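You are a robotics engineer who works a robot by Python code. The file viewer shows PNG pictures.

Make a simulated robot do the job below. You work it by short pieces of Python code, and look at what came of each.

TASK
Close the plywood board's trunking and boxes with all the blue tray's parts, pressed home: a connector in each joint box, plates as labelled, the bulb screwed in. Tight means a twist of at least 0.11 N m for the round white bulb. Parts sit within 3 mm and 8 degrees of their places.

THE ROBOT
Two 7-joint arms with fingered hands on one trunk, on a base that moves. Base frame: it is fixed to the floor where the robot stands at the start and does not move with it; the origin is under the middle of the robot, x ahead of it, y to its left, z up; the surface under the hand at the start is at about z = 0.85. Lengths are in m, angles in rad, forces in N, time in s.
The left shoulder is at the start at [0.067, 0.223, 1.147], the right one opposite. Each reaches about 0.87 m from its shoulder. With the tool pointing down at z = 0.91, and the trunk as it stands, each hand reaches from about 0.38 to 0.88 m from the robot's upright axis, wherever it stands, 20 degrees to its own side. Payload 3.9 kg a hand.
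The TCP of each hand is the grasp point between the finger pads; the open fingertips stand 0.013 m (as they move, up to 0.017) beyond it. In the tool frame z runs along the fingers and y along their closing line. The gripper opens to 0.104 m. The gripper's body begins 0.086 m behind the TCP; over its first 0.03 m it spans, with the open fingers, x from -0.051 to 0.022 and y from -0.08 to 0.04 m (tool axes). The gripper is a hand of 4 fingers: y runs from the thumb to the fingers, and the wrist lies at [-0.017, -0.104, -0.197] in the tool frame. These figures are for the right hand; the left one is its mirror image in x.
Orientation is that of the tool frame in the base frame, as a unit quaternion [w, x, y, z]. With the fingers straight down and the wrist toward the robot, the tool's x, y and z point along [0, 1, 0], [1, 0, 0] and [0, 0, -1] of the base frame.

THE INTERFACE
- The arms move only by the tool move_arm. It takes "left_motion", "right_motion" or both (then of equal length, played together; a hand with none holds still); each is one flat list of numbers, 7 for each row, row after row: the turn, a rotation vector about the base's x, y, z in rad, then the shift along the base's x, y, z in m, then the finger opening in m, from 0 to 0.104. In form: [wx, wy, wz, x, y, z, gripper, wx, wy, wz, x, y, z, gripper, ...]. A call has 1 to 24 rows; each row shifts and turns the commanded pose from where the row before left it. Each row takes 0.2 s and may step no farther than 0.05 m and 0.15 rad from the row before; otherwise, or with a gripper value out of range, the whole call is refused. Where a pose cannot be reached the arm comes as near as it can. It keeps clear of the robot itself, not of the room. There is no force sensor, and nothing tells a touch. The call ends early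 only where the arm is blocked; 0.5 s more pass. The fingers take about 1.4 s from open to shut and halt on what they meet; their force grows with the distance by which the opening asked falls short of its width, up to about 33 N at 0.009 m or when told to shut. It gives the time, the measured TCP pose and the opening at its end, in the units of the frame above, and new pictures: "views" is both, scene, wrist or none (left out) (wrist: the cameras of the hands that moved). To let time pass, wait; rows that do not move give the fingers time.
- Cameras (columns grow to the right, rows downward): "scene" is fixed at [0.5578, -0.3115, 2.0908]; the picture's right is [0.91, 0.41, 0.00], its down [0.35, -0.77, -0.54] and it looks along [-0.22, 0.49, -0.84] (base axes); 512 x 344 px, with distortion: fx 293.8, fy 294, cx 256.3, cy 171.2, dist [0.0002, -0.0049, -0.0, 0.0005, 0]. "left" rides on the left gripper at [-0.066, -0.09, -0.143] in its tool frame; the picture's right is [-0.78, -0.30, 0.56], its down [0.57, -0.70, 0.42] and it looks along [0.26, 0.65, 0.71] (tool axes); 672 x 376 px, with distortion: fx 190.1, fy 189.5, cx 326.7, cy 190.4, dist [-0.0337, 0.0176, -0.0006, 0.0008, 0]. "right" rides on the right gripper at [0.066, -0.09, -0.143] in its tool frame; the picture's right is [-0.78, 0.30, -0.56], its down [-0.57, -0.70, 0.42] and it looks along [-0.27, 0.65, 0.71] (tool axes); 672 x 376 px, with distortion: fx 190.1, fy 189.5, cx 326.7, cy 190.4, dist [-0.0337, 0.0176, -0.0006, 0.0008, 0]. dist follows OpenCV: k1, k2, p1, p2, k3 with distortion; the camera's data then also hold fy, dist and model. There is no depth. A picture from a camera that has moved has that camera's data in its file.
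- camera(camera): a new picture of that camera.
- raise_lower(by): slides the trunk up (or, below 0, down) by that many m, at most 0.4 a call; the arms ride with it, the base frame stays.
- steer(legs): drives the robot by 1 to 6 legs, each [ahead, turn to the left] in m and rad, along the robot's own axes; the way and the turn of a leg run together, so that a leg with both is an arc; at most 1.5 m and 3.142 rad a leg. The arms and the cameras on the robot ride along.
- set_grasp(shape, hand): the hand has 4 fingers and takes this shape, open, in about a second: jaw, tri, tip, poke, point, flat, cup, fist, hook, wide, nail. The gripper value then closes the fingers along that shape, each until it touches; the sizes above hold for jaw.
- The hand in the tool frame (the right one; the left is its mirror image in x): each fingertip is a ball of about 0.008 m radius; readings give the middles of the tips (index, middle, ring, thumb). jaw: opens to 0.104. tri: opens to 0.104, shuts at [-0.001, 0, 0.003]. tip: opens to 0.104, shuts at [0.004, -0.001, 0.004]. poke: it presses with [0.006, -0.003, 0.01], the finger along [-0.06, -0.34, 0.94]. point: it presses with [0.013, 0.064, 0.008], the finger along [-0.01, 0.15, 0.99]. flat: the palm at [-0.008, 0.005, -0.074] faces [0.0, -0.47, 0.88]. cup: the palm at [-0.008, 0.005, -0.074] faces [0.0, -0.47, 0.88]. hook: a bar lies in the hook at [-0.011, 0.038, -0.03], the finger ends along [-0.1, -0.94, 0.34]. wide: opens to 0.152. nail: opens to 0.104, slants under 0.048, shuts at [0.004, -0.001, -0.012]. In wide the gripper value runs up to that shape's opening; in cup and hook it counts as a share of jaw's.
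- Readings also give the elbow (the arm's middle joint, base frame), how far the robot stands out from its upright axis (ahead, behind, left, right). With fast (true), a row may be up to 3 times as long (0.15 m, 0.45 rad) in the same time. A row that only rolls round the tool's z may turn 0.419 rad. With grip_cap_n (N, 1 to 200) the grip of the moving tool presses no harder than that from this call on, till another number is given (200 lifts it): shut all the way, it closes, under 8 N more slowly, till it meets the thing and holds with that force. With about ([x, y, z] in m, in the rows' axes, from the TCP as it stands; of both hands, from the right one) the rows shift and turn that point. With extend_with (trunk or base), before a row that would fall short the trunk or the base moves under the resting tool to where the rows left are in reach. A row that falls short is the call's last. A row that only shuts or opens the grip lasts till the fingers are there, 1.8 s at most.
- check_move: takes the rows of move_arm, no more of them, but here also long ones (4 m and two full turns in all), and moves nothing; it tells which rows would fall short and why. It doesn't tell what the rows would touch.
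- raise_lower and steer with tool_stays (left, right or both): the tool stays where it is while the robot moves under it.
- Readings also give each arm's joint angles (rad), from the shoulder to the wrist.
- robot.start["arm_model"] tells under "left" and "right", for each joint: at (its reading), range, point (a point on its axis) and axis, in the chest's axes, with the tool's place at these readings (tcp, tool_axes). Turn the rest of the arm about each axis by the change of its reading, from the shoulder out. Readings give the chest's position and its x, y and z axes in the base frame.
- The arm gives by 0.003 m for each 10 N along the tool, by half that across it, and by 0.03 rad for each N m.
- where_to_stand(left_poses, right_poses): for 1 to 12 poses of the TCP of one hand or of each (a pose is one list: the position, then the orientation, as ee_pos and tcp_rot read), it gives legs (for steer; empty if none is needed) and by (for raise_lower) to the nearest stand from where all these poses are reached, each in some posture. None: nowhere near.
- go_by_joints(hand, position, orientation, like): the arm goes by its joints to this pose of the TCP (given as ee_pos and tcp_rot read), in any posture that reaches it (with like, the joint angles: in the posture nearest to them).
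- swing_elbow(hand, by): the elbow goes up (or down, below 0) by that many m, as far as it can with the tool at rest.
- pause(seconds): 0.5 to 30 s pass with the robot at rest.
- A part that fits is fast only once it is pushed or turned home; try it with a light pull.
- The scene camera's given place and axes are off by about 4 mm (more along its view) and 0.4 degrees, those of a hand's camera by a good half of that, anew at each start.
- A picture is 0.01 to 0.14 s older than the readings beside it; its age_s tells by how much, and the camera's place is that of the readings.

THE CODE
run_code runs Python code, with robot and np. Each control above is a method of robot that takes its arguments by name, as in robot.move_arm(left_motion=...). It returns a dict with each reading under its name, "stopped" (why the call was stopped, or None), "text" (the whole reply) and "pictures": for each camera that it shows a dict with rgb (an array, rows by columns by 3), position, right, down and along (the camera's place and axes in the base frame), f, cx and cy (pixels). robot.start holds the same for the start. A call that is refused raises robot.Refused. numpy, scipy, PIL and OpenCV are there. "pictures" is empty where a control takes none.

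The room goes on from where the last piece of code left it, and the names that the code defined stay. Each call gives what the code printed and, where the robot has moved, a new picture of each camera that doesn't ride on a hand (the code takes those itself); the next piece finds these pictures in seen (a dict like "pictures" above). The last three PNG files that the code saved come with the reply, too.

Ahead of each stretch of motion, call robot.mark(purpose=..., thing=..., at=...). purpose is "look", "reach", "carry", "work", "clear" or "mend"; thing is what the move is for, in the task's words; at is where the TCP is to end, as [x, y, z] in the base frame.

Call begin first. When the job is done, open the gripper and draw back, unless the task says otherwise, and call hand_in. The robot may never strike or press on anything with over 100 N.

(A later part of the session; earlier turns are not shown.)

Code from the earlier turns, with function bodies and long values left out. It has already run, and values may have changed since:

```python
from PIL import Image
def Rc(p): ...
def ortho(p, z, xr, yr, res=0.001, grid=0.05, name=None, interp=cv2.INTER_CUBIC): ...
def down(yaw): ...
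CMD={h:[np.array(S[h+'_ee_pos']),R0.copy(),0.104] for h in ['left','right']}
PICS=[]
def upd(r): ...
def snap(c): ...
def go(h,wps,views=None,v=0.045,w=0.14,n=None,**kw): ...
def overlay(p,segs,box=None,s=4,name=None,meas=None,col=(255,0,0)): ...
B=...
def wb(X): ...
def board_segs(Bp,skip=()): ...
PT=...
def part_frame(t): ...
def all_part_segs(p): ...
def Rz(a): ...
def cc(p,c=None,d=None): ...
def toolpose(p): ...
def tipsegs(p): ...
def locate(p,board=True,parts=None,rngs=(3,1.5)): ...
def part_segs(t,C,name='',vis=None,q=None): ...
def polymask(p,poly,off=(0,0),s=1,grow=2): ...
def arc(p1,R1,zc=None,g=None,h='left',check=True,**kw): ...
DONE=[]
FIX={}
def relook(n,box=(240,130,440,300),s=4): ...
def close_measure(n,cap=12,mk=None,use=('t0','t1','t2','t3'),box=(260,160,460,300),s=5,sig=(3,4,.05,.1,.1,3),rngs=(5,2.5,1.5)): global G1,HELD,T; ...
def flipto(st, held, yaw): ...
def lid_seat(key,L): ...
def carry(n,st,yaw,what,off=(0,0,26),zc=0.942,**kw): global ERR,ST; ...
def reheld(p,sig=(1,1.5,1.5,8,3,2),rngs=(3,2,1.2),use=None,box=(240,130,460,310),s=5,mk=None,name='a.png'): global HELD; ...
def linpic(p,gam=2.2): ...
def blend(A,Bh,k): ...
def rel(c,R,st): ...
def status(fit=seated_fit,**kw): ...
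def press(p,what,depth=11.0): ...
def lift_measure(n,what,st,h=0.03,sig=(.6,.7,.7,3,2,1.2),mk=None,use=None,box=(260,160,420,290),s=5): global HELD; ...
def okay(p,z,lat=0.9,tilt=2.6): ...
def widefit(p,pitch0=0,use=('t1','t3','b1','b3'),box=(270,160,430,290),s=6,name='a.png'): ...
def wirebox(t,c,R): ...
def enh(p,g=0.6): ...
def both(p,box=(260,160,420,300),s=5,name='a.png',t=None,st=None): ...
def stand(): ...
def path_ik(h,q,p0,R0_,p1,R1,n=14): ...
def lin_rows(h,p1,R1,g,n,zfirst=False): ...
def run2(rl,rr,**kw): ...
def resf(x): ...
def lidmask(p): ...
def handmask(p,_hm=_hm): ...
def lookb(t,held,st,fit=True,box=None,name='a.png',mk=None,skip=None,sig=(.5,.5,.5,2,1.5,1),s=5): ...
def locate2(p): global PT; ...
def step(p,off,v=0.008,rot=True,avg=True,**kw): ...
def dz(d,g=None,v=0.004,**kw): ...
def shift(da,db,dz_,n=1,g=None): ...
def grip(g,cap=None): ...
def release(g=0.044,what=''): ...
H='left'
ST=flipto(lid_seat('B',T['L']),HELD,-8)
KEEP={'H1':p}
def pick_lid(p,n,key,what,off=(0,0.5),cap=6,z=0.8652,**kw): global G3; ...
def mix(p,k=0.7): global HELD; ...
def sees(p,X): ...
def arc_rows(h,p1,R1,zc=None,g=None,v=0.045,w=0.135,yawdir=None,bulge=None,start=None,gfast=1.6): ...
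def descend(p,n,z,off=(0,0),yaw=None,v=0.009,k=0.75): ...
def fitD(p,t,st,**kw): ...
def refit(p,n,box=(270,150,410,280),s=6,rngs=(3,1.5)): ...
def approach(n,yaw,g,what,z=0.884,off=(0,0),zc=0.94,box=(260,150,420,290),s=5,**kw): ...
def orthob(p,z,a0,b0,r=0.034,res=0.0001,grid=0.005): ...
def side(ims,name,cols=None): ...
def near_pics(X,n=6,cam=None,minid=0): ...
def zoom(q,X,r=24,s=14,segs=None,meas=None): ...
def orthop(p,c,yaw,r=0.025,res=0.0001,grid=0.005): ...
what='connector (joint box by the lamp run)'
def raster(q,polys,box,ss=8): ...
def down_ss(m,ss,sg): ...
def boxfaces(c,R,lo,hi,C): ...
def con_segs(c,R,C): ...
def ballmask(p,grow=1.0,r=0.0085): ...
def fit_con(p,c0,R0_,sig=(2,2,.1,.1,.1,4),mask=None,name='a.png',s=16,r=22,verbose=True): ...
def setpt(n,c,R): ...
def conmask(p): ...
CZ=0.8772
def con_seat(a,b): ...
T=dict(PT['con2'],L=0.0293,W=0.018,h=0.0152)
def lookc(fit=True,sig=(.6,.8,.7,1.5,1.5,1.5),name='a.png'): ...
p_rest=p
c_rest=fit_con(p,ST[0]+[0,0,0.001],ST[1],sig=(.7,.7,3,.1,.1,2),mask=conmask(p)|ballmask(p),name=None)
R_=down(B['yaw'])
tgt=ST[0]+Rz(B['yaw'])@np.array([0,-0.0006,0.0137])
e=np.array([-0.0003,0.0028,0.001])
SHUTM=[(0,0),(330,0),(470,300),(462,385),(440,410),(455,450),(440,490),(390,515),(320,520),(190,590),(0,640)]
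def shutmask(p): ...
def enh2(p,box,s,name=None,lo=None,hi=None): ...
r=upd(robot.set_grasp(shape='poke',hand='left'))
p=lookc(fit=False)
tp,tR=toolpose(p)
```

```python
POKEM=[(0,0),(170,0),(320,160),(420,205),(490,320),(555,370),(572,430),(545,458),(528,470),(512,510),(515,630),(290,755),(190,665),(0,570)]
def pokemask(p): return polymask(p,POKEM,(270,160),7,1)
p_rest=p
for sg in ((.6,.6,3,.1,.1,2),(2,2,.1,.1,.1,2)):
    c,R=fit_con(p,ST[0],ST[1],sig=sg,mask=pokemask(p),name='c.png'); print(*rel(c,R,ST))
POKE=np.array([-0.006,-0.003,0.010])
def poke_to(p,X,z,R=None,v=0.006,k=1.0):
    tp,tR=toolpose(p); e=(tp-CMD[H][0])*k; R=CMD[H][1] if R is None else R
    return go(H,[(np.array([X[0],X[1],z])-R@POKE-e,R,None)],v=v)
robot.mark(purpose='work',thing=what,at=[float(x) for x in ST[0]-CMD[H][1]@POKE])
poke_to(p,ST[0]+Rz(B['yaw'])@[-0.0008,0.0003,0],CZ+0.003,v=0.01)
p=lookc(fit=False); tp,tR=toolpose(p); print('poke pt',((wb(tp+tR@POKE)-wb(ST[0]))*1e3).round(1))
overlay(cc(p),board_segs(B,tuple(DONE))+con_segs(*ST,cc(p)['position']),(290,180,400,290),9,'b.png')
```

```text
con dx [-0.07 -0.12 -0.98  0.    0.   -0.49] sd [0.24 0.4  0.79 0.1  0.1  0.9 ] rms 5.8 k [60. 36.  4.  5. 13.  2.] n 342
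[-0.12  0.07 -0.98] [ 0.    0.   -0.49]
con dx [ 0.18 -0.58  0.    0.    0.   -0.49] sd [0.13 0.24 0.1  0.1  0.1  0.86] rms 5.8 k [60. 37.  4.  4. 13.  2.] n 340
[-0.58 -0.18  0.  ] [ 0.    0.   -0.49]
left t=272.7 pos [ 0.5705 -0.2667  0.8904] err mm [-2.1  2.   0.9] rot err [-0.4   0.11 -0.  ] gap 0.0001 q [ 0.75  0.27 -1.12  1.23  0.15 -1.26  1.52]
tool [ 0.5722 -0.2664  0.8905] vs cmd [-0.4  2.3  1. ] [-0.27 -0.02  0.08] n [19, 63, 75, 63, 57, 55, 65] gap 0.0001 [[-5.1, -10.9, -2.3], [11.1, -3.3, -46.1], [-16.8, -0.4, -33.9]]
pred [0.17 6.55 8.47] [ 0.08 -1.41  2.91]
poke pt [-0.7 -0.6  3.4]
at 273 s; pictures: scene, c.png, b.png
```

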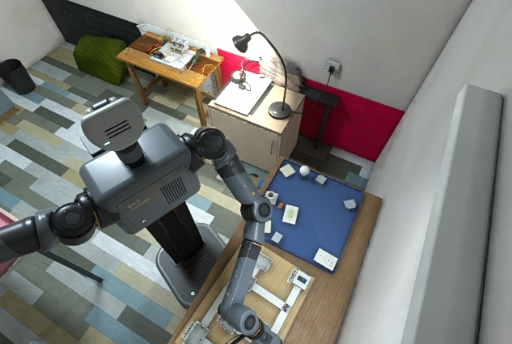

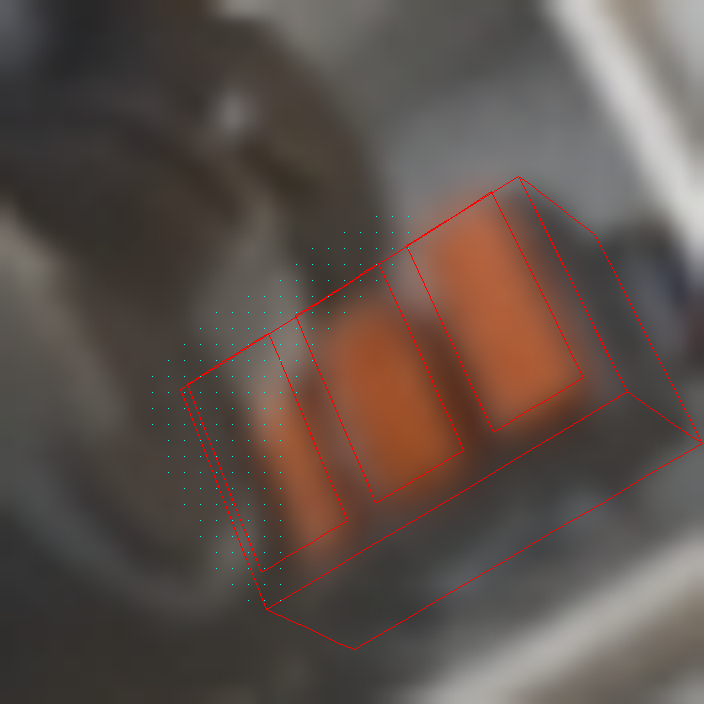

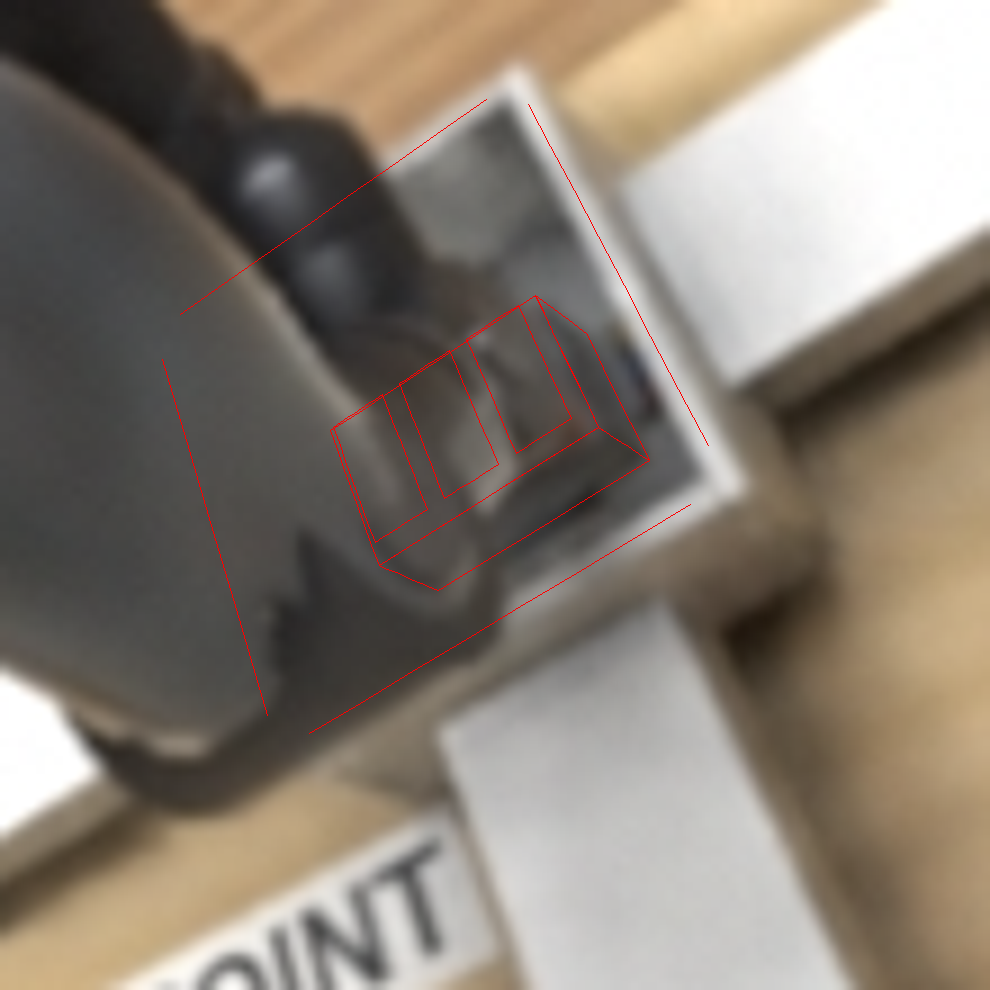

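```python
grip(0.104)
p=lookc(fit=False); tp,tR=toolpose(p); print('poke pt',((wb(tp+tR@POKE)-wb(ST[0]))*1e3).round(1),np.round(p['tips']*1e3,1).tolist())
overlay(cc(p),board_segs(B,tuple(DONE))+con_segs(*ST,cc(p)['position'])+tipsegs(p),(290,180,400,290),9,'b.png')
```

```text
left t=278.2 pos [ 0.5705 -0.2668  0.8899] err mm [-2.1  1.9  0.4] rot err [-0.4   0.11 -0.  ] gap 0.0001 q [ 0.75  0.27 -1.12  1.23  0.14 -1.26  1.52]
tool [ 0.5722 -0.2665  0.89  ] vs cmd [-0.3  2.2  0.5] [-0.27 -0.04  0.06] n [19, 63, 75, 62, 58, 53, 65] gap 0.0001 [[-5.8, -12.2, -2.0], [11.1, -3.3, -46.1], [-16.5, -2.0, -33.8]]
pred [0.24 6.52 7.94] [ 0.07 -1.43  2.89]
poke pt [-0.6 -0.6  2.8] [[-5.8, -12.2, -2.0], [11.1, -3.3, -46.1], [29.8, -7.0, -54.1], [-16.5, -2.0, -33.8]]
at 278 s; pictures: scene, b.png
```

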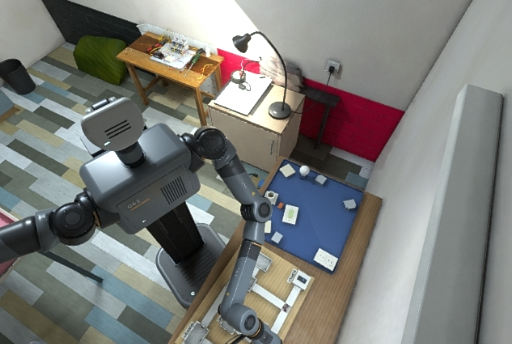

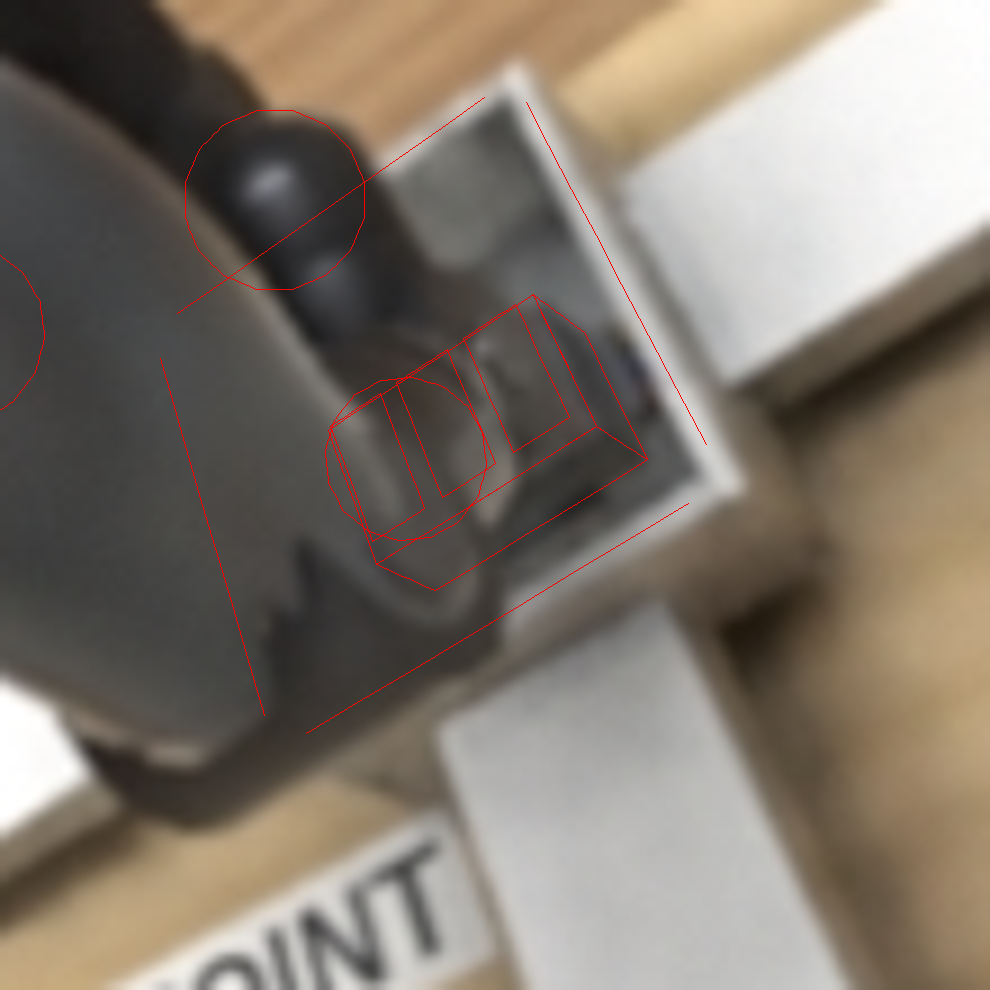

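```python
go(H,[(CMD[H][0]+Rz(B['yaw'])@np.array([0.0075,0.0006,0.003]),None,None)],n=2,grip_cap_n=200)
p=lookc(fit=False); tp,tR=toolpose(p); print('ball',((wb(tp+tR@p['tips'][0])-wb(ST[0]))*1e3).round(1),np.round(p['tips']*1e3,1).tolist())
overlay(cc(p),board_segs(B,tuple(DONE))+con_segs(*ST,cc(p)['position'])+tipsegs(p),(290,180,400,290),9,'b.png')
```

```text
left t=279.1 pos [ 0.5785 -0.2663  0.8926] err mm [-1.6  2.9  0.1] rot err [-0.4   0.11 -0.08] gap 0.0001 q [ 0.76  0.27 -1.12  1.21  0.16 -1.25  1.5 ]
tool [ 0.5804 -0.2671  0.8924] vs cmd [ 0.3  2.1 -0.1] [-0.2   0.04  0.04] n [26, 57, 70, 55, 63, 62, 61] gap 0.0001 [[-5.8, -12.2, -2.0], [11.1, -3.3, -46.1], [-16.5, -2.0, -33.8]]
pred [ 8.4   7.07 10.32] [ 0.14 -1.35  2.87]
ball [-1.6  0.2 17.2] [[-5.8, -12.2, -2.0], [11.1, -3.3, -46.1], [29.8, -7.0, -54.1], [-16.5, -2.0, -33.8]]
at 279 s; pictures: scene, b.png
```

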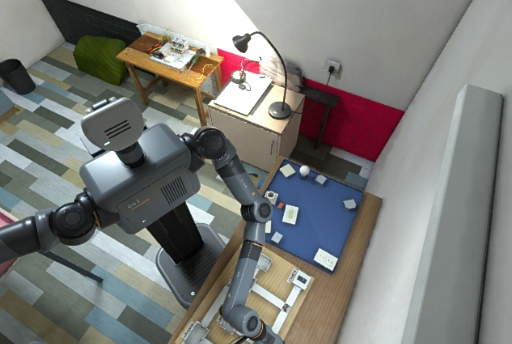

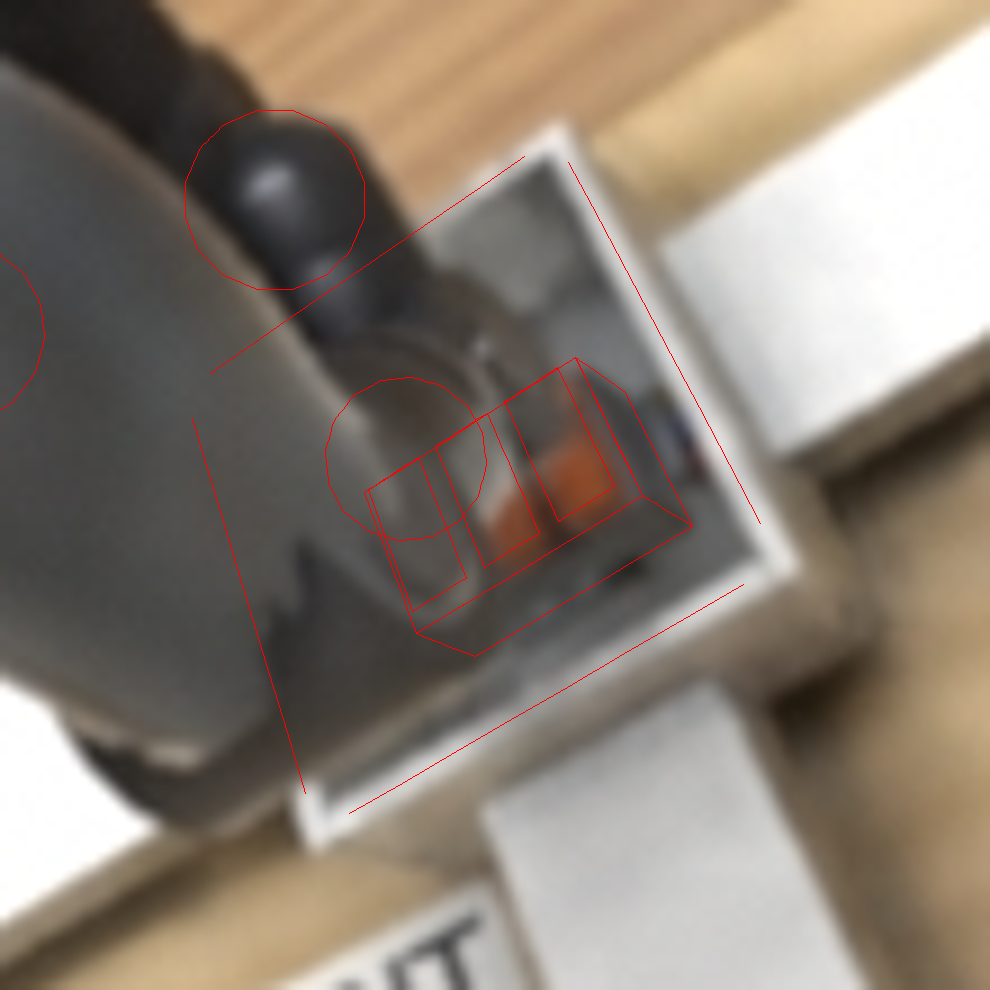

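```python
def pk(name=None):
    p=snap(H); p['mask']=handmask(p)|pokemask(p); p['skip']=tuple(DONE); tp,tR=locate2(p)
    print('vs cmd',((tp-CMD[H][0])*1e3).round(1),'ball',((wb(tp+tR@p['tips'][0])-wb(ST[0]))*1e3).round(1),'tip',np.round(p['tips'][0]*1e3,1).tolist()); return p
dz(-8.5,v=0.003); p1=pk()
tp,tR=toolpose(p1); b_=(wb(tp+tR@p1['tips'][0])-wb(ST[0]))*1e3
p2=p1
if abs(b_[0]+1)<3 and b_[2]>9.5:
    dz(-7.5,v=0.003); p2=pk()
side([overlay(cc(q),con_segs(*ST,cc(q)['position']),(310,200,380,270),9) for q in(p1,p2)],'b.png')
```

```text
left t=280.2 pos [ 0.5784 -0.2657  0.8874] err mm [-1.7  3.5  3.4] rot err [-0.41 -0.05 -0.  ] gap 0.0001 q [ 0.76  0.26 -1.12  1.19  0.15 -1.23  1.51]
vs cmd [-2.9  3.3  2.7] ball [-5.   0.9 11.5] tip [-5.8, -12.2, -2.0]
at 280 s; pictures: scene, b.png
```

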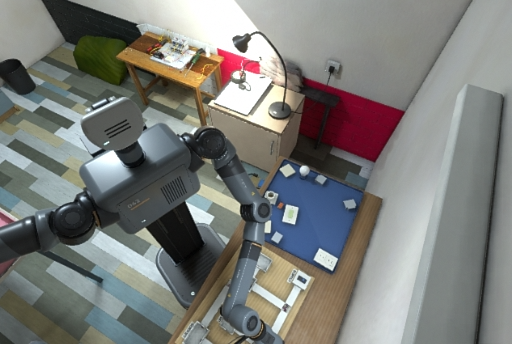

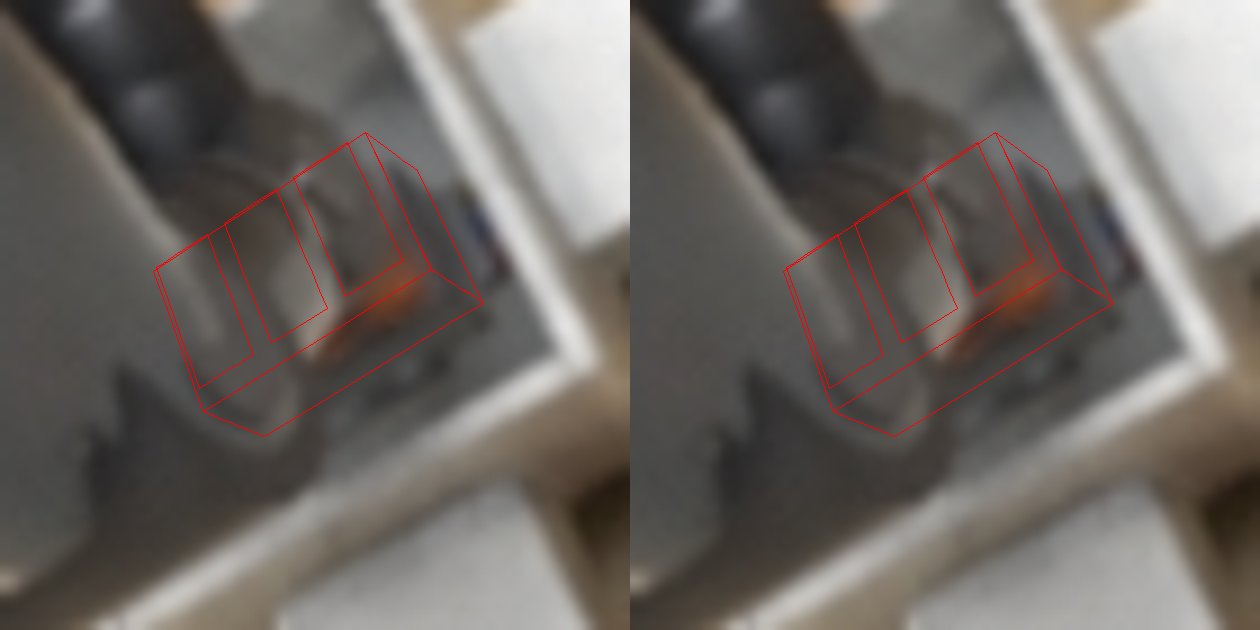

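```python
print(p['d'],p1['d'],[ (b['o'],len(b['idx'])) for b in p1['blocks']])
I1=overlay(cc(p1),board_segs(B,tuple(DONE))+[s for k,t in FIX.items() for s in part_segs(t,p1['position'],k)[0]],(270,160,460,330),4,None,p1['meas'])
p1['d']=p['d'].copy(); tp,tR=locate2(p1); print(p1['d'],((tp-CMD[H][0])*1e3).round(1),'ball',((wb(tp+tR@p1['tips'][0])-wb(ST[0]))*1e3).round(1))
I2=overlay(cc(p1),board_segs(B,tuple(DONE))+con_segs(*ST,cc(p1)['position']),(270,160,460,330),4,None,p1['meas'])
side([I1,I2],'a.png')
```

```text
[ 0.00491712 -0.06588199 -0.0964297  -1.28047382 -1.15175616  0.94576612] [ 0.00219138 -0.02506309 -0.05811283  0.46869361 -0.5626113  -0.64664659] [('B', 11), ('lidC', 51), ('lidG', 67), ('lidE', 52), ('lidB', 8), ('lidA', 31), ('lidF', 14)]
[ 0.00586516 -0.02418966 -0.10860232 -0.39855872 -2.34980347  1.08629066] [-0.3  3.   2.7] ball [-2.4  1.  11.5]
at 280 s; pictures: a.png
```

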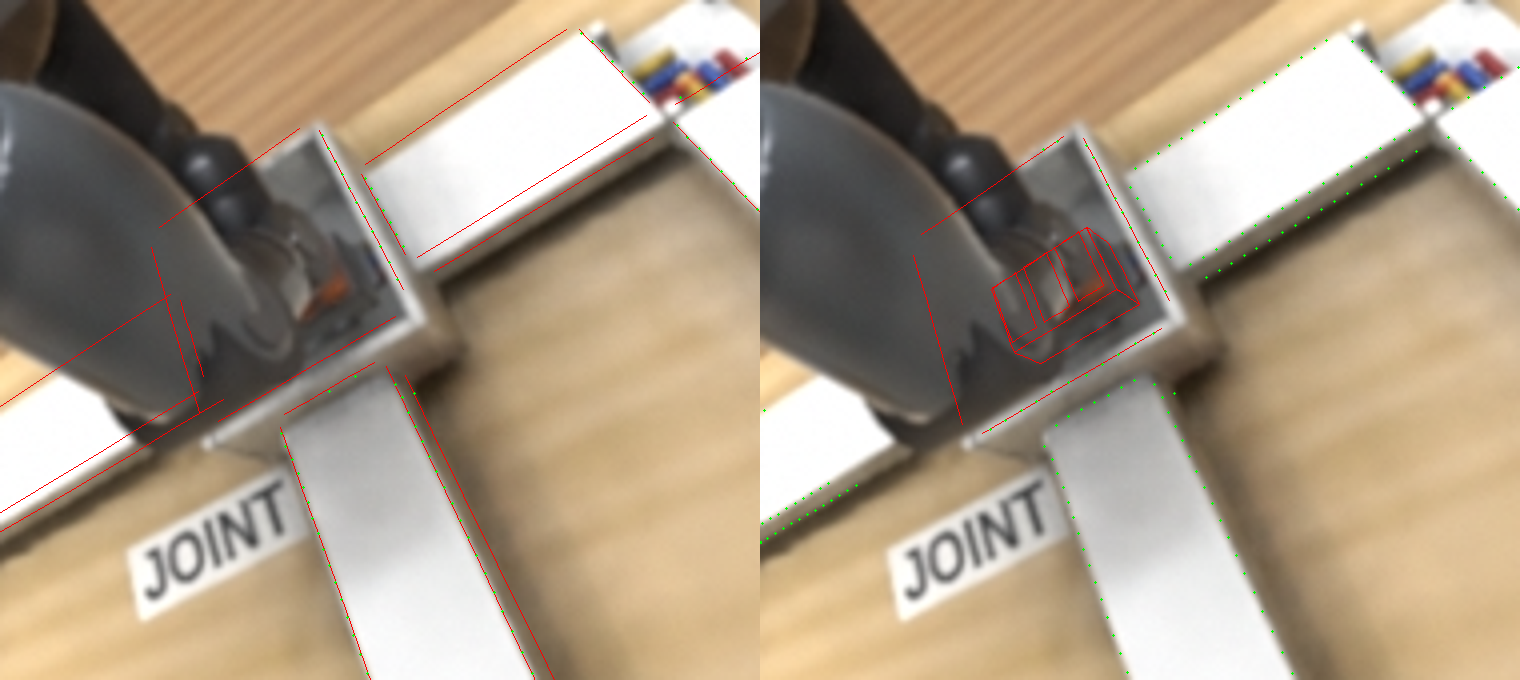

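```python
_locate2=locate2; LASTD={'left':p1['d'].copy()}
def locate2(p,multi=True):
    best=None; R=cc(p,np.zeros(6),np.zeros(6)); Rm=Rc(R)
    starts=[np.zeros(6),LASTD.get(p['cam'],np.zeros(6))]+[np.r_[0,0,0,Rm@np.array(v,float)] for v in ((1.8,0,0),(-1.8,0,0),(0,1.8,0),(0,-1.8,0))]
    for d0 in starts:
        p['d']=d0.copy(); _locate2(p); n=len(p['meas'])
        if best is None or n>best[0]+2: best=(n,p['d'].copy())
    p['d']=best[1]; r=_locate2(p); LASTD[p['cam']]=p['d'].copy(); return r
shift(0.8,-0.5,-7.5,n=3); p2=pk()
go(H,[(CMD[H][0]+[0,0,0.012],None,None),(CMD[H][0]+Rz(B['yaw'])@[-0.003,0.003,0.034],None,None)],v=0.014)
p=pk()
for sg in ((.6,.6,3,.1,.1,2),(2,2,.1,.1,.1,2)):
    c,R=fit_con(p,ST[0],ST[1],sig=sg,mask=pokemask(p),name='a.png'); print(*rel(c,R,ST))
locate2(p_rest)
for sg in ((.6,.6,3,.1,.1,2),(2,2,.1,.1,.1,2)):
    c,R=fit_con(p_rest,ST[0],ST[1],sig=sg,mask=pokemask(p),name=None); print('before',*rel(c,R,ST))
side([overlay(cc(q),con_segs(*ST,cc(q)['position'])+board_segs(B,tuple(DONE)),(310,200,390,275),8) for q in(p2,p)],'b.png')
```

```text
left t=281.3 pos [ 0.5793 -0.2667  0.8883] err mm [-1.5  3.1 11.8] rot err [-0.57 -0.04 -0.16] gap 0.0001 q [ 0.77  0.27 -1.14  1.17  0.17 -1.22  1.52]
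vs cmd [-0.7  3.1 10.4] ball [-2.   0.5 11.7] tip [-5.8, -12.2, -2.0]
left t=282.4 pos [ 0.5786 -0.2622  0.9123] err mm [0.3 4.2 1.8] rot err [-0.08  0.09 -0.08] gap 0.0001 q [ 0.76  0.31 -1.1   1.28  0.18 -1.3   1.49]
vs cmd [0.4 2.9 1.2] ball [-2.4  3.3 36. ] tip [-6.1, -10.7, -1.4]
con dx [ 0.5   0.16 -0.55  0.    0.   -0.15] sd [0.22 0.35 0.74 0.1  0.1  0.63] rms 4.2 k [65. 33.  0.  8.  5. -3.] n 518
[ 0.16 -0.5  -0.55] [ 0.    0.   -0.15]
con dx [ 0.66 -0.08  0.    0.    0.   -0.27] sd [0.09 0.16 0.1  0.1  0.1  0.62] rms 4.3 k [66. 33.  1.  7.  5. -3.] n 524
[-0.08 -0.66  0.  ] [ 0.    0.   -0.27]
con dx [-0.1  -0.07 -1.07  0.    0.   -0.46] sd [0.23 0.44 0.73 0.1  0.1  0.85] rms 5.8 k [60. 36.  4.  5. 13.  2.] n 340
before [-0.07  0.1  -1.07] [ 0.    0.   -0.46]
con dx [ 0.18 -0.58  0.    0.    0.   -0.48] sd [0.13 0.24 0.1  0.1  0.1  0.81] rms 5.8 k [60. 37.  5.  4. 13.  2.] n 341
before [-0.58 -0.18  0.  ] [ 0.    0.   -0.48]
at 282 s; pictures: scene, a.png, b.png
```

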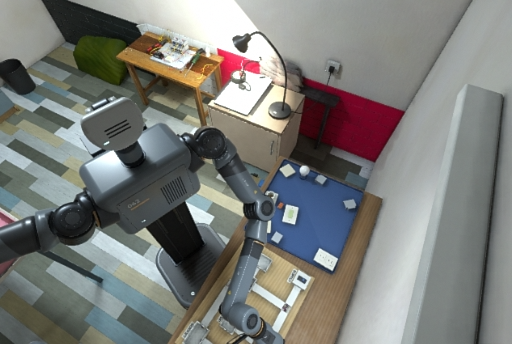

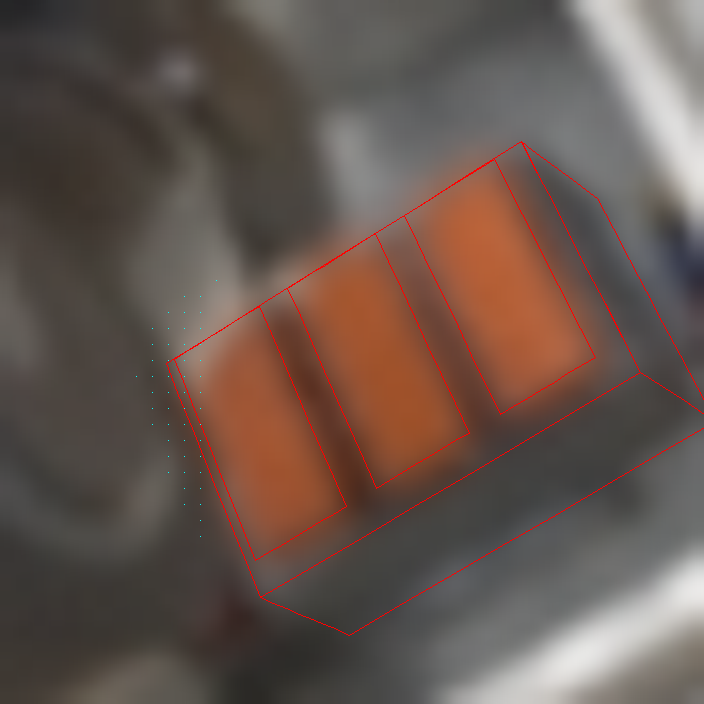

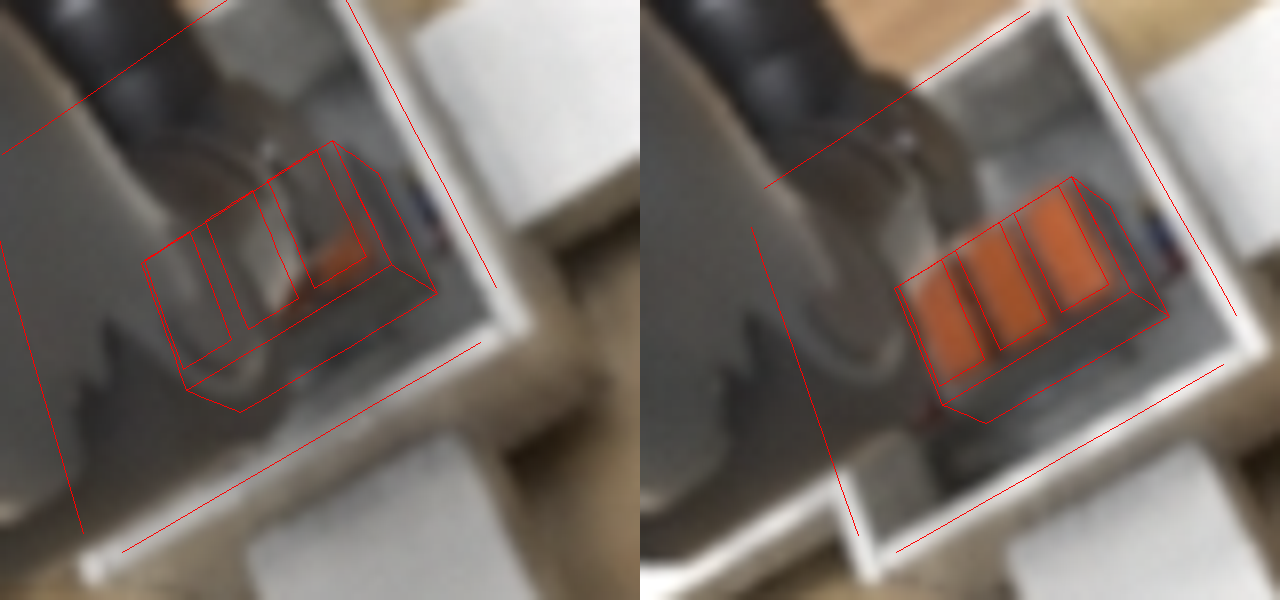

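```python
KEEP['c2_after']=p; KEEP['c2_rest']=p_rest; ST_con2=ST; T_con=T
PI={q['id']:q for q in PICS}
for nm,X in (('tee',[0.70,0.42,0.868]),('elb',[0.538,0.487,0.868]),('end',[0.451,0.1275,0.868])):
    print(nm); 
    for o in near_pics(np.array(X),12): print('  ',o)
print(PT['end'])
```

```text
tee
   (0.268, 143, 'left', [245.0, 267.0], [-0.098, -0.2, 0.15])
   (0.269, 142, 'left', [245.0, 266.0], [-0.098, -0.199, 0.152])
   (0.271, 141, 'left', [247.0, 268.0], [-0.097, -0.2, 0.154])
   (0.292, 139, 'left', [229.0, 280.0], [-0.095, -0.232, 0.15])
   (0.295, 138, 'left', [231.0, 278.0], [-0.096, -0.232, 0.156])
   (0.295, 140, 'left', [229.0, 276.0], [-0.101, -0.232, 0.151])
   (0.305, 33, 'left', [236.0, 266.0], [-0.136, -0.219, 0.163])
   (0.309, 135, 'left', [233.0, 272.0], [-0.107, -0.239, 0.163])
   (0.314, 148, 'left', [240.0, 268.0], [-0.116, -0.236, 0.172])
   (0.438, 7, 'left', [244.0, 306.0], [-0.251, -0.251, 0.256])
   (0.457, 1, 'left', [316.0, 141.0], [-0.372, -0.07, 0.256])
   (0.666, 2, 'right', [93.0, 67.0], [-0.289, -0.412, 0.436])
elb
   (0.227, 115, 'left', [253.0, 322.0], [-0.01, -0.178, 0.141])
   (0.227, 116, 'left', [252.0, 322.0], [-0.01, -0.178, 0.141])
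   (0.24, 114, 'left', [270.0, 319.0], [-0.011, -0.176, 0.162])
   (0.245, 59, 'left', [241.0, 307.0], [-0.166, -0.111, 0.141])
   (0.246, 60, 'left', [241.0, 306.0], [-0.167, -0.112, 0.142])
   (0.247, 117, 'left', [275.0, 321.0], [-0.01, -0.178, 0.17])
   (0.256, 58, 'left', [256.0, 307.0], [-0.165, -0.112, 0.16])
   (0.262, 61, 'left', [262.0, 307.0], [-0.166, -0.112, 0.169])
   (0.316, 12, 'left', [192.0, 337.0], [-0.065, -0.275, 0.142])
   (0.316, 13, 'left', [192.0, 337.0], [-0.065, -0.276, 0.141])
   (0.316, 14, 'left', [192.0, 337.0], [-0.065, -0.275, 0.141])
   (0.316, 15, 'left', [192.0, 337.0], [-0.065, -0.274, 0.142])
end
   (0.161, 9, 'left', [502.0, 275.0], [-0.002, 0.022, 0.159])
   (0.181, 158, 'left', [658.0, 352.0], [0.049, 0.036, 0.17])
   (0.259, 7, 'left', [489.0, 259.0], [-0.002, 0.041, 0.256])
   (0.286, 124, 'left', [292.0, 144.0], [-0.219, 0.117, 0.142])
   (0.287, 125, 'left', [292.0, 144.0], [-0.22, 0.116, 0.142])
   (0.296, 59, 'left', [444.0, 26.0], [-0.079, 0.248, 0.141])
   (0.296, 60, 'left', [444.0, 27.0], [-0.08, 0.248, 0.142])
   (0.298, 123, 'left', [298.0, 149.0], [-0.222, 0.12, 0.158])
   (0.302, 126, 'left', [305.0, 155.0], [-0.221, 0.116, 0.172])
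   (0.302, 133, 'left', [224.0, 307.0], [-0.129, -0.225, 0.154])
   (0.302, 134, 'left', [227.0, 307.0], [-0.128, -0.225, 0.157])
   (0.303, 132, 'left', [229.0, 306.0], [-0.128, -0.224, 0.159])
{'x': np.float64(0.4513151150010402), 'y': np.float64(0.12766790189640737), 'yaw': np.float64(80.71256100651), 'L': np.float64(0.041596359778450706), 'W': np.float64(0.0337634291268143), 'z': np.float64(0.8700600903364186), 'h': np.float64(0.02), 'k': 'fit', 'open': (0,)}
at 282 s; pictures: none, as the robot has not moved
```

```python
c=np.array([0.70,0.415,0.870]); side([orthop(PI[i],c,0,0.045,0.0002,0.01) for i in (143,33,1,7,5,114)],'a.png',3)
c=np.array([0.538,0.485,0.870]); side([orthop(PI[i],c,0,0.045,0.0002,0.01) for i in (115,117,59,1,5,12)],'b.png',3)
t=PT['end']; c=np.array([t['x'],t['y'],0.870]); side([orthop(PI[i],c,t['yaw'],0.036,0.00016,0.01) for i in (9,7,124,59,133,KEEP['c2_1']['id'])],'c.png',3)
```

```text
at 282 s; pictures: a.png, b.png, c.png
```

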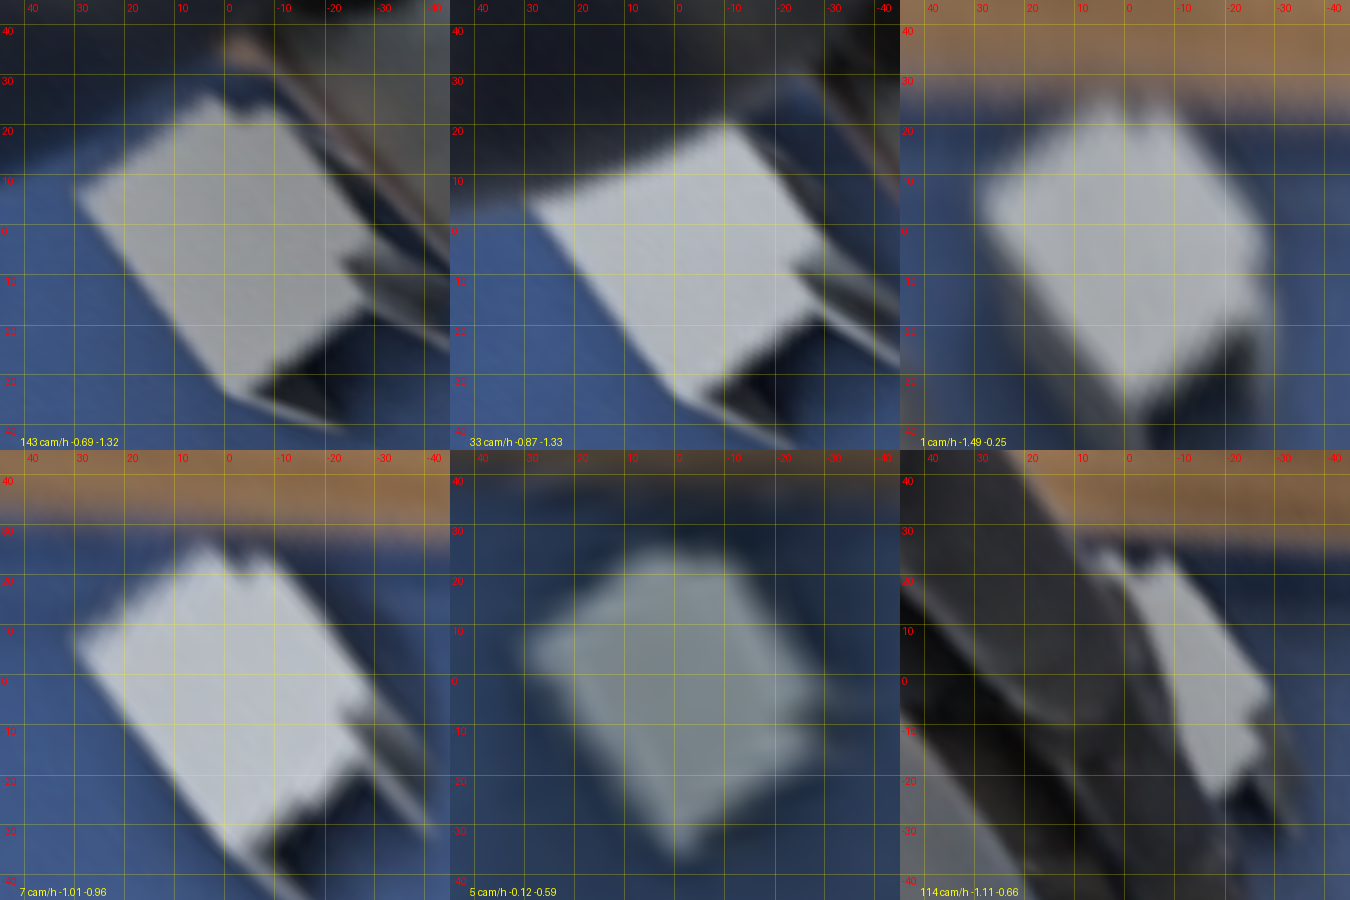

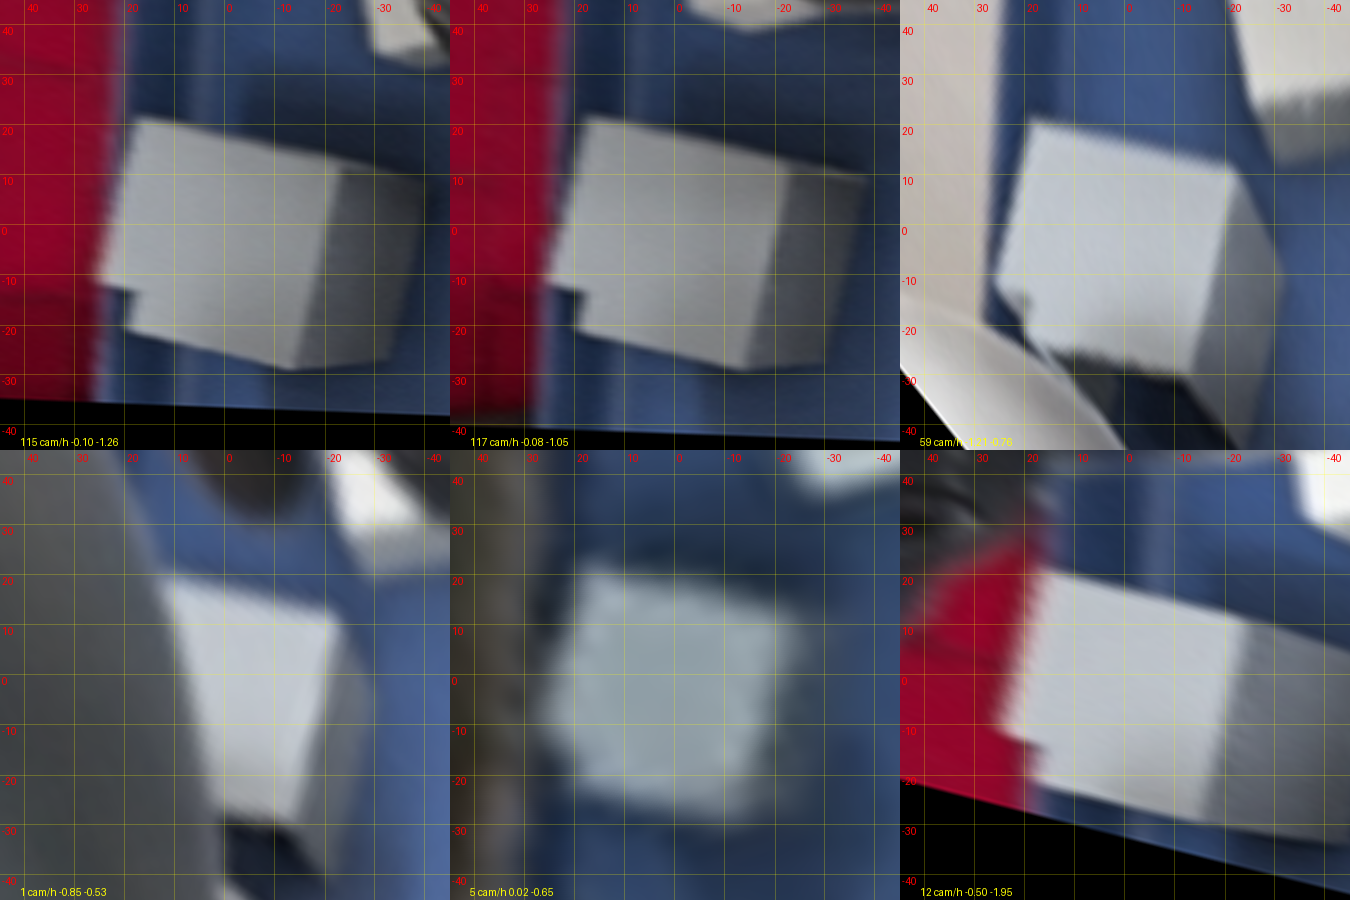

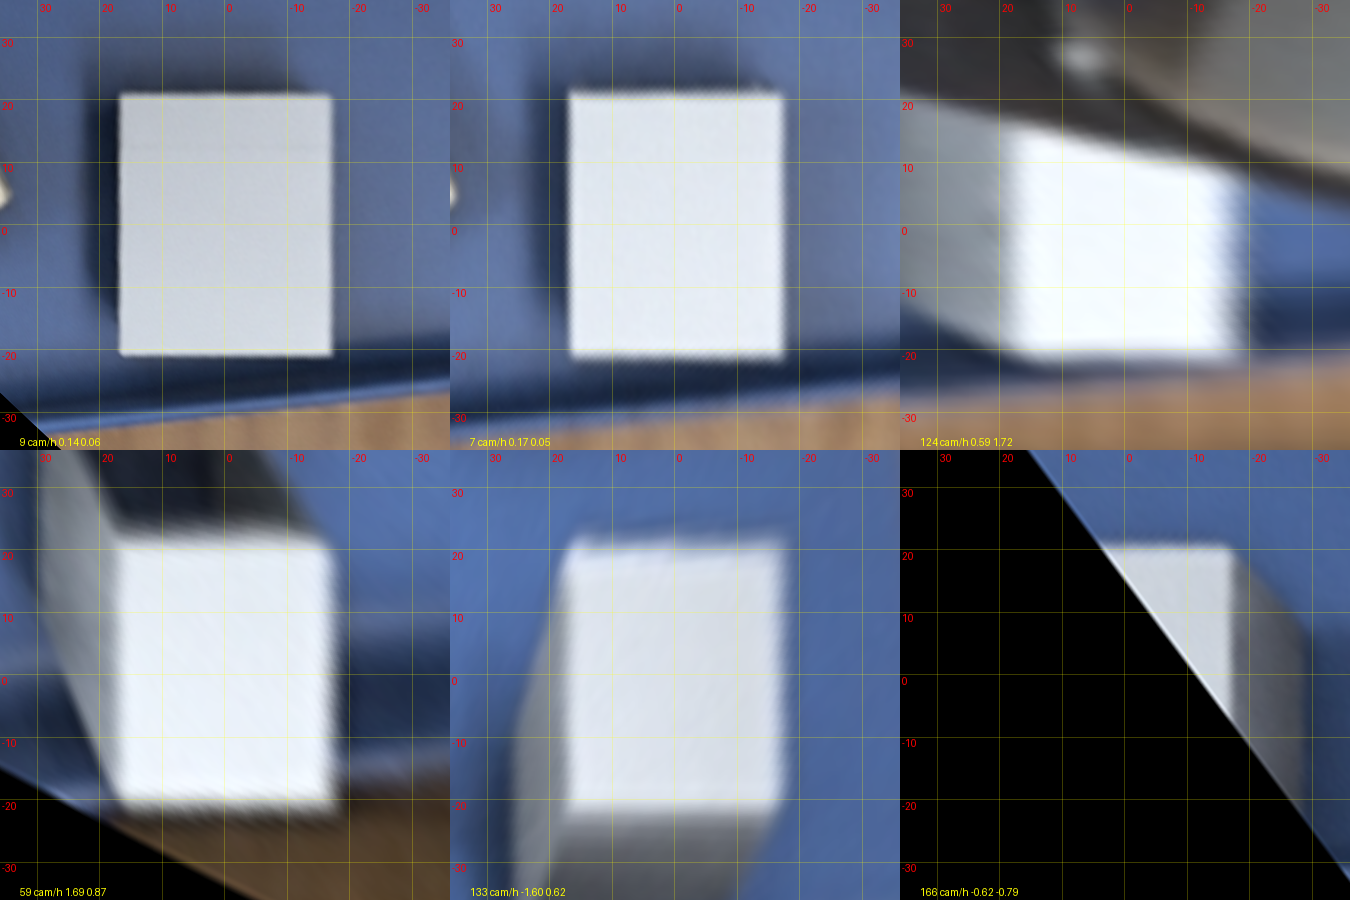

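```python
what='connector (joint box by the switch)'
t=PT['con1']; c,Rt=part_frame(t); R_=down(-8); TIP=p['tips'][0].copy()
ball=c+Rt@np.array([0.0147+0.0085+0.005,-0.0005,0]); ball[2]=0.884
robot.mark(purpose='reach',thing=what,at=[float(x) for x in ball-R_@TIP-[0,0,0.016]])
arc(ball-R_@TIP+[0.0017,-0.0026,0],R_,0.935,bulge=[0.02,0])
p=snap('left'); p['skip']=tuple(DONE); p['mask']=handmask(p)|pokemask(p); tp,tR=locate(p); KEEP['c1_0']=p
print(((tp-CMD[H][0])*1e3).round(1),p['tips'][0],'ball in con',(Rt.T@(tp+tR@p['tips'][0]-c)*1e3).round(1))
c,R=fit_con(p,c,Rt,mask=pokemask(p)); 
overlay(cc(p),all_part_segs(p)+tipsegs(p),(260,130,460,330),5,'b.png',p['meas'])
```

```text
left t=286.8 pos [0.4255 0.3095 0.8819] err mm [-0.2  2.4 -0.7] rot err [ 0.    0.   -0.03] gap 0.0001 q [-0.49  1.91 -0.94  1.99 -1.   -0.57  2.91]
[ 0.2  2.7 -1.5] [-0.0059 -0.0118 -0.0015] ball in con [28.7 -1.3 16.9]
con dx [ 0.78 -0.31  0.    0.    0.   -0.52] sd [0.05 0.1  0.1  0.1  0.1  0.36] rms 6.0 k [99. 82. 12. -2.  2.  2.] n 693
at 287 s; pictures: scene, a.png, b.png
```

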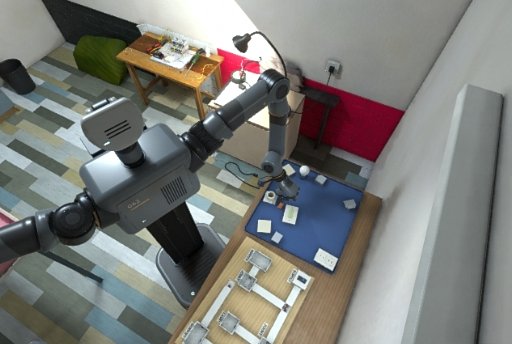

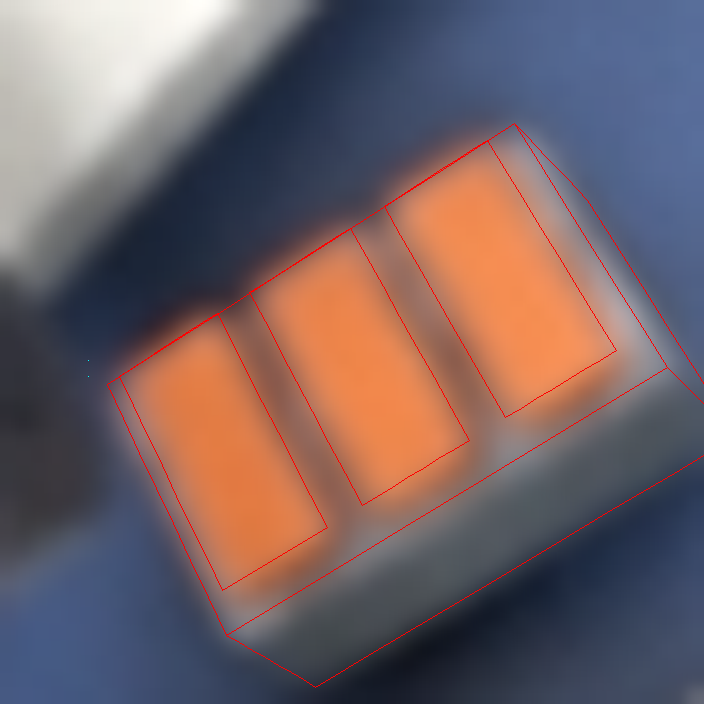

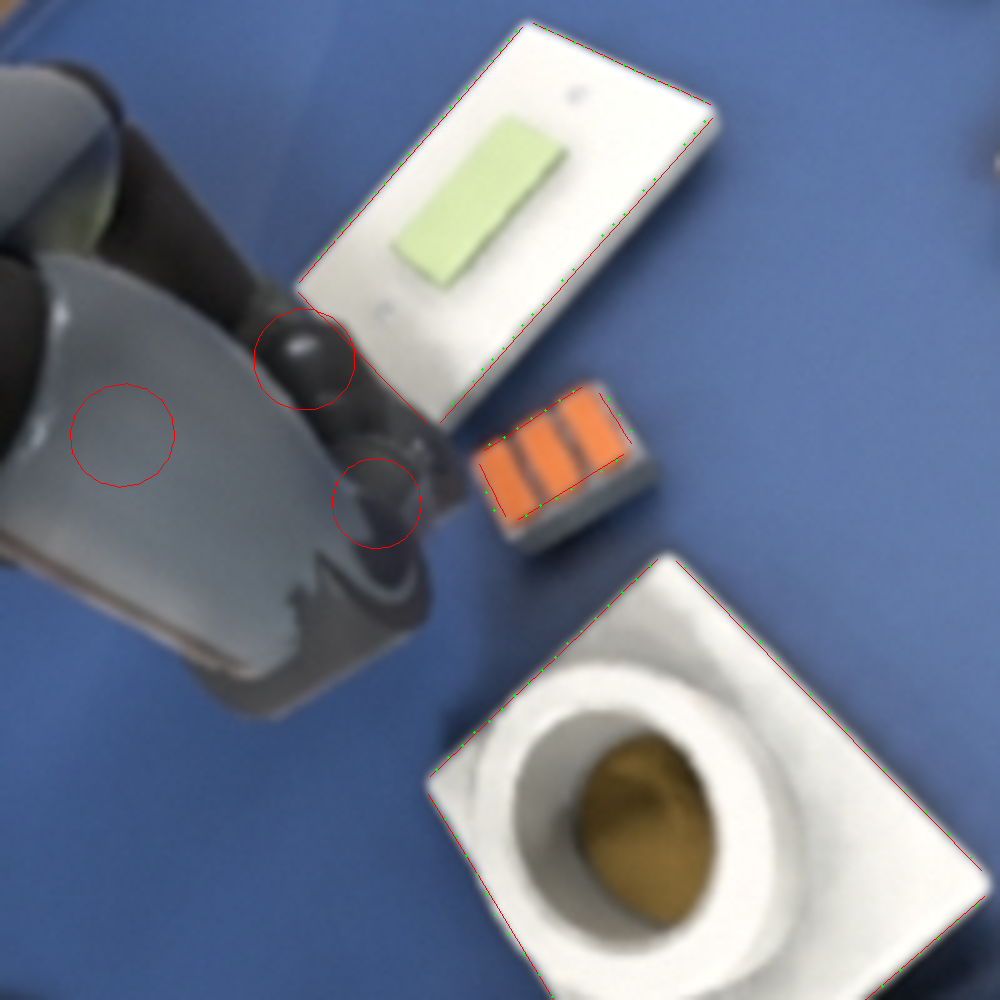

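```python
setpt('con1',c,R); c,Rt=part_frame(PT['con1']); e=tp-CMD[H][0]; TIP=p['tips'][0].copy(); R_=CMD[H][1]
b0=c+Rt@np.array([0.0147+0.0085+0.003,-0.0012,0]); b0[2]=0.8668
b1=c+Rt@np.array([0.0147+0.007-0.027,0.0012,0]); b1[2]=0.8668
robot.mark(purpose='work',thing=what,at=[float(x) for x in b1-R_@TIP])
go(H,[(b0-R_@TIP-e*[1,1,0.5],None,None),(b1-R_@TIP-e*[1,1,0.5],None,None)],v=0.007)
p=snap('left'); p['skip']=tuple(DONE); p['mask']=handmask(p)|pokemask(p); tp,tR=locate(p,True,[k for k in PT if k!='con1'])
print(((tp-CMD[H][0])*1e3).round(1),p['tips'][0],'ball',((tp+tR@p['tips'][0])*1e3).round(1))
overlay(cc(p),all_part_segs(p)+tipsegs(p),(260,130,460,330),5,'b.png',p['meas'])
ortho(cc(p),0.8657,(0.36,0.45),(0.20,0.30),0.0002,0.01,'a.png')
```

```text
left t=288.9 pos [0.4183 0.2786 0.8658] err mm [-0.8  4.2 -0.3] rot err [ 0.    0.   -0.03] gap 0.0001 q [-0.46  1.8  -0.95  2.03 -0.85 -0.61  2.68]
[-1.1  3.9 -0.3] [-0.0059 -0.0118 -0.0015] ball [405.5 274.1 867.3]
at 289 s; pictures: scene, b.png, a.png
```

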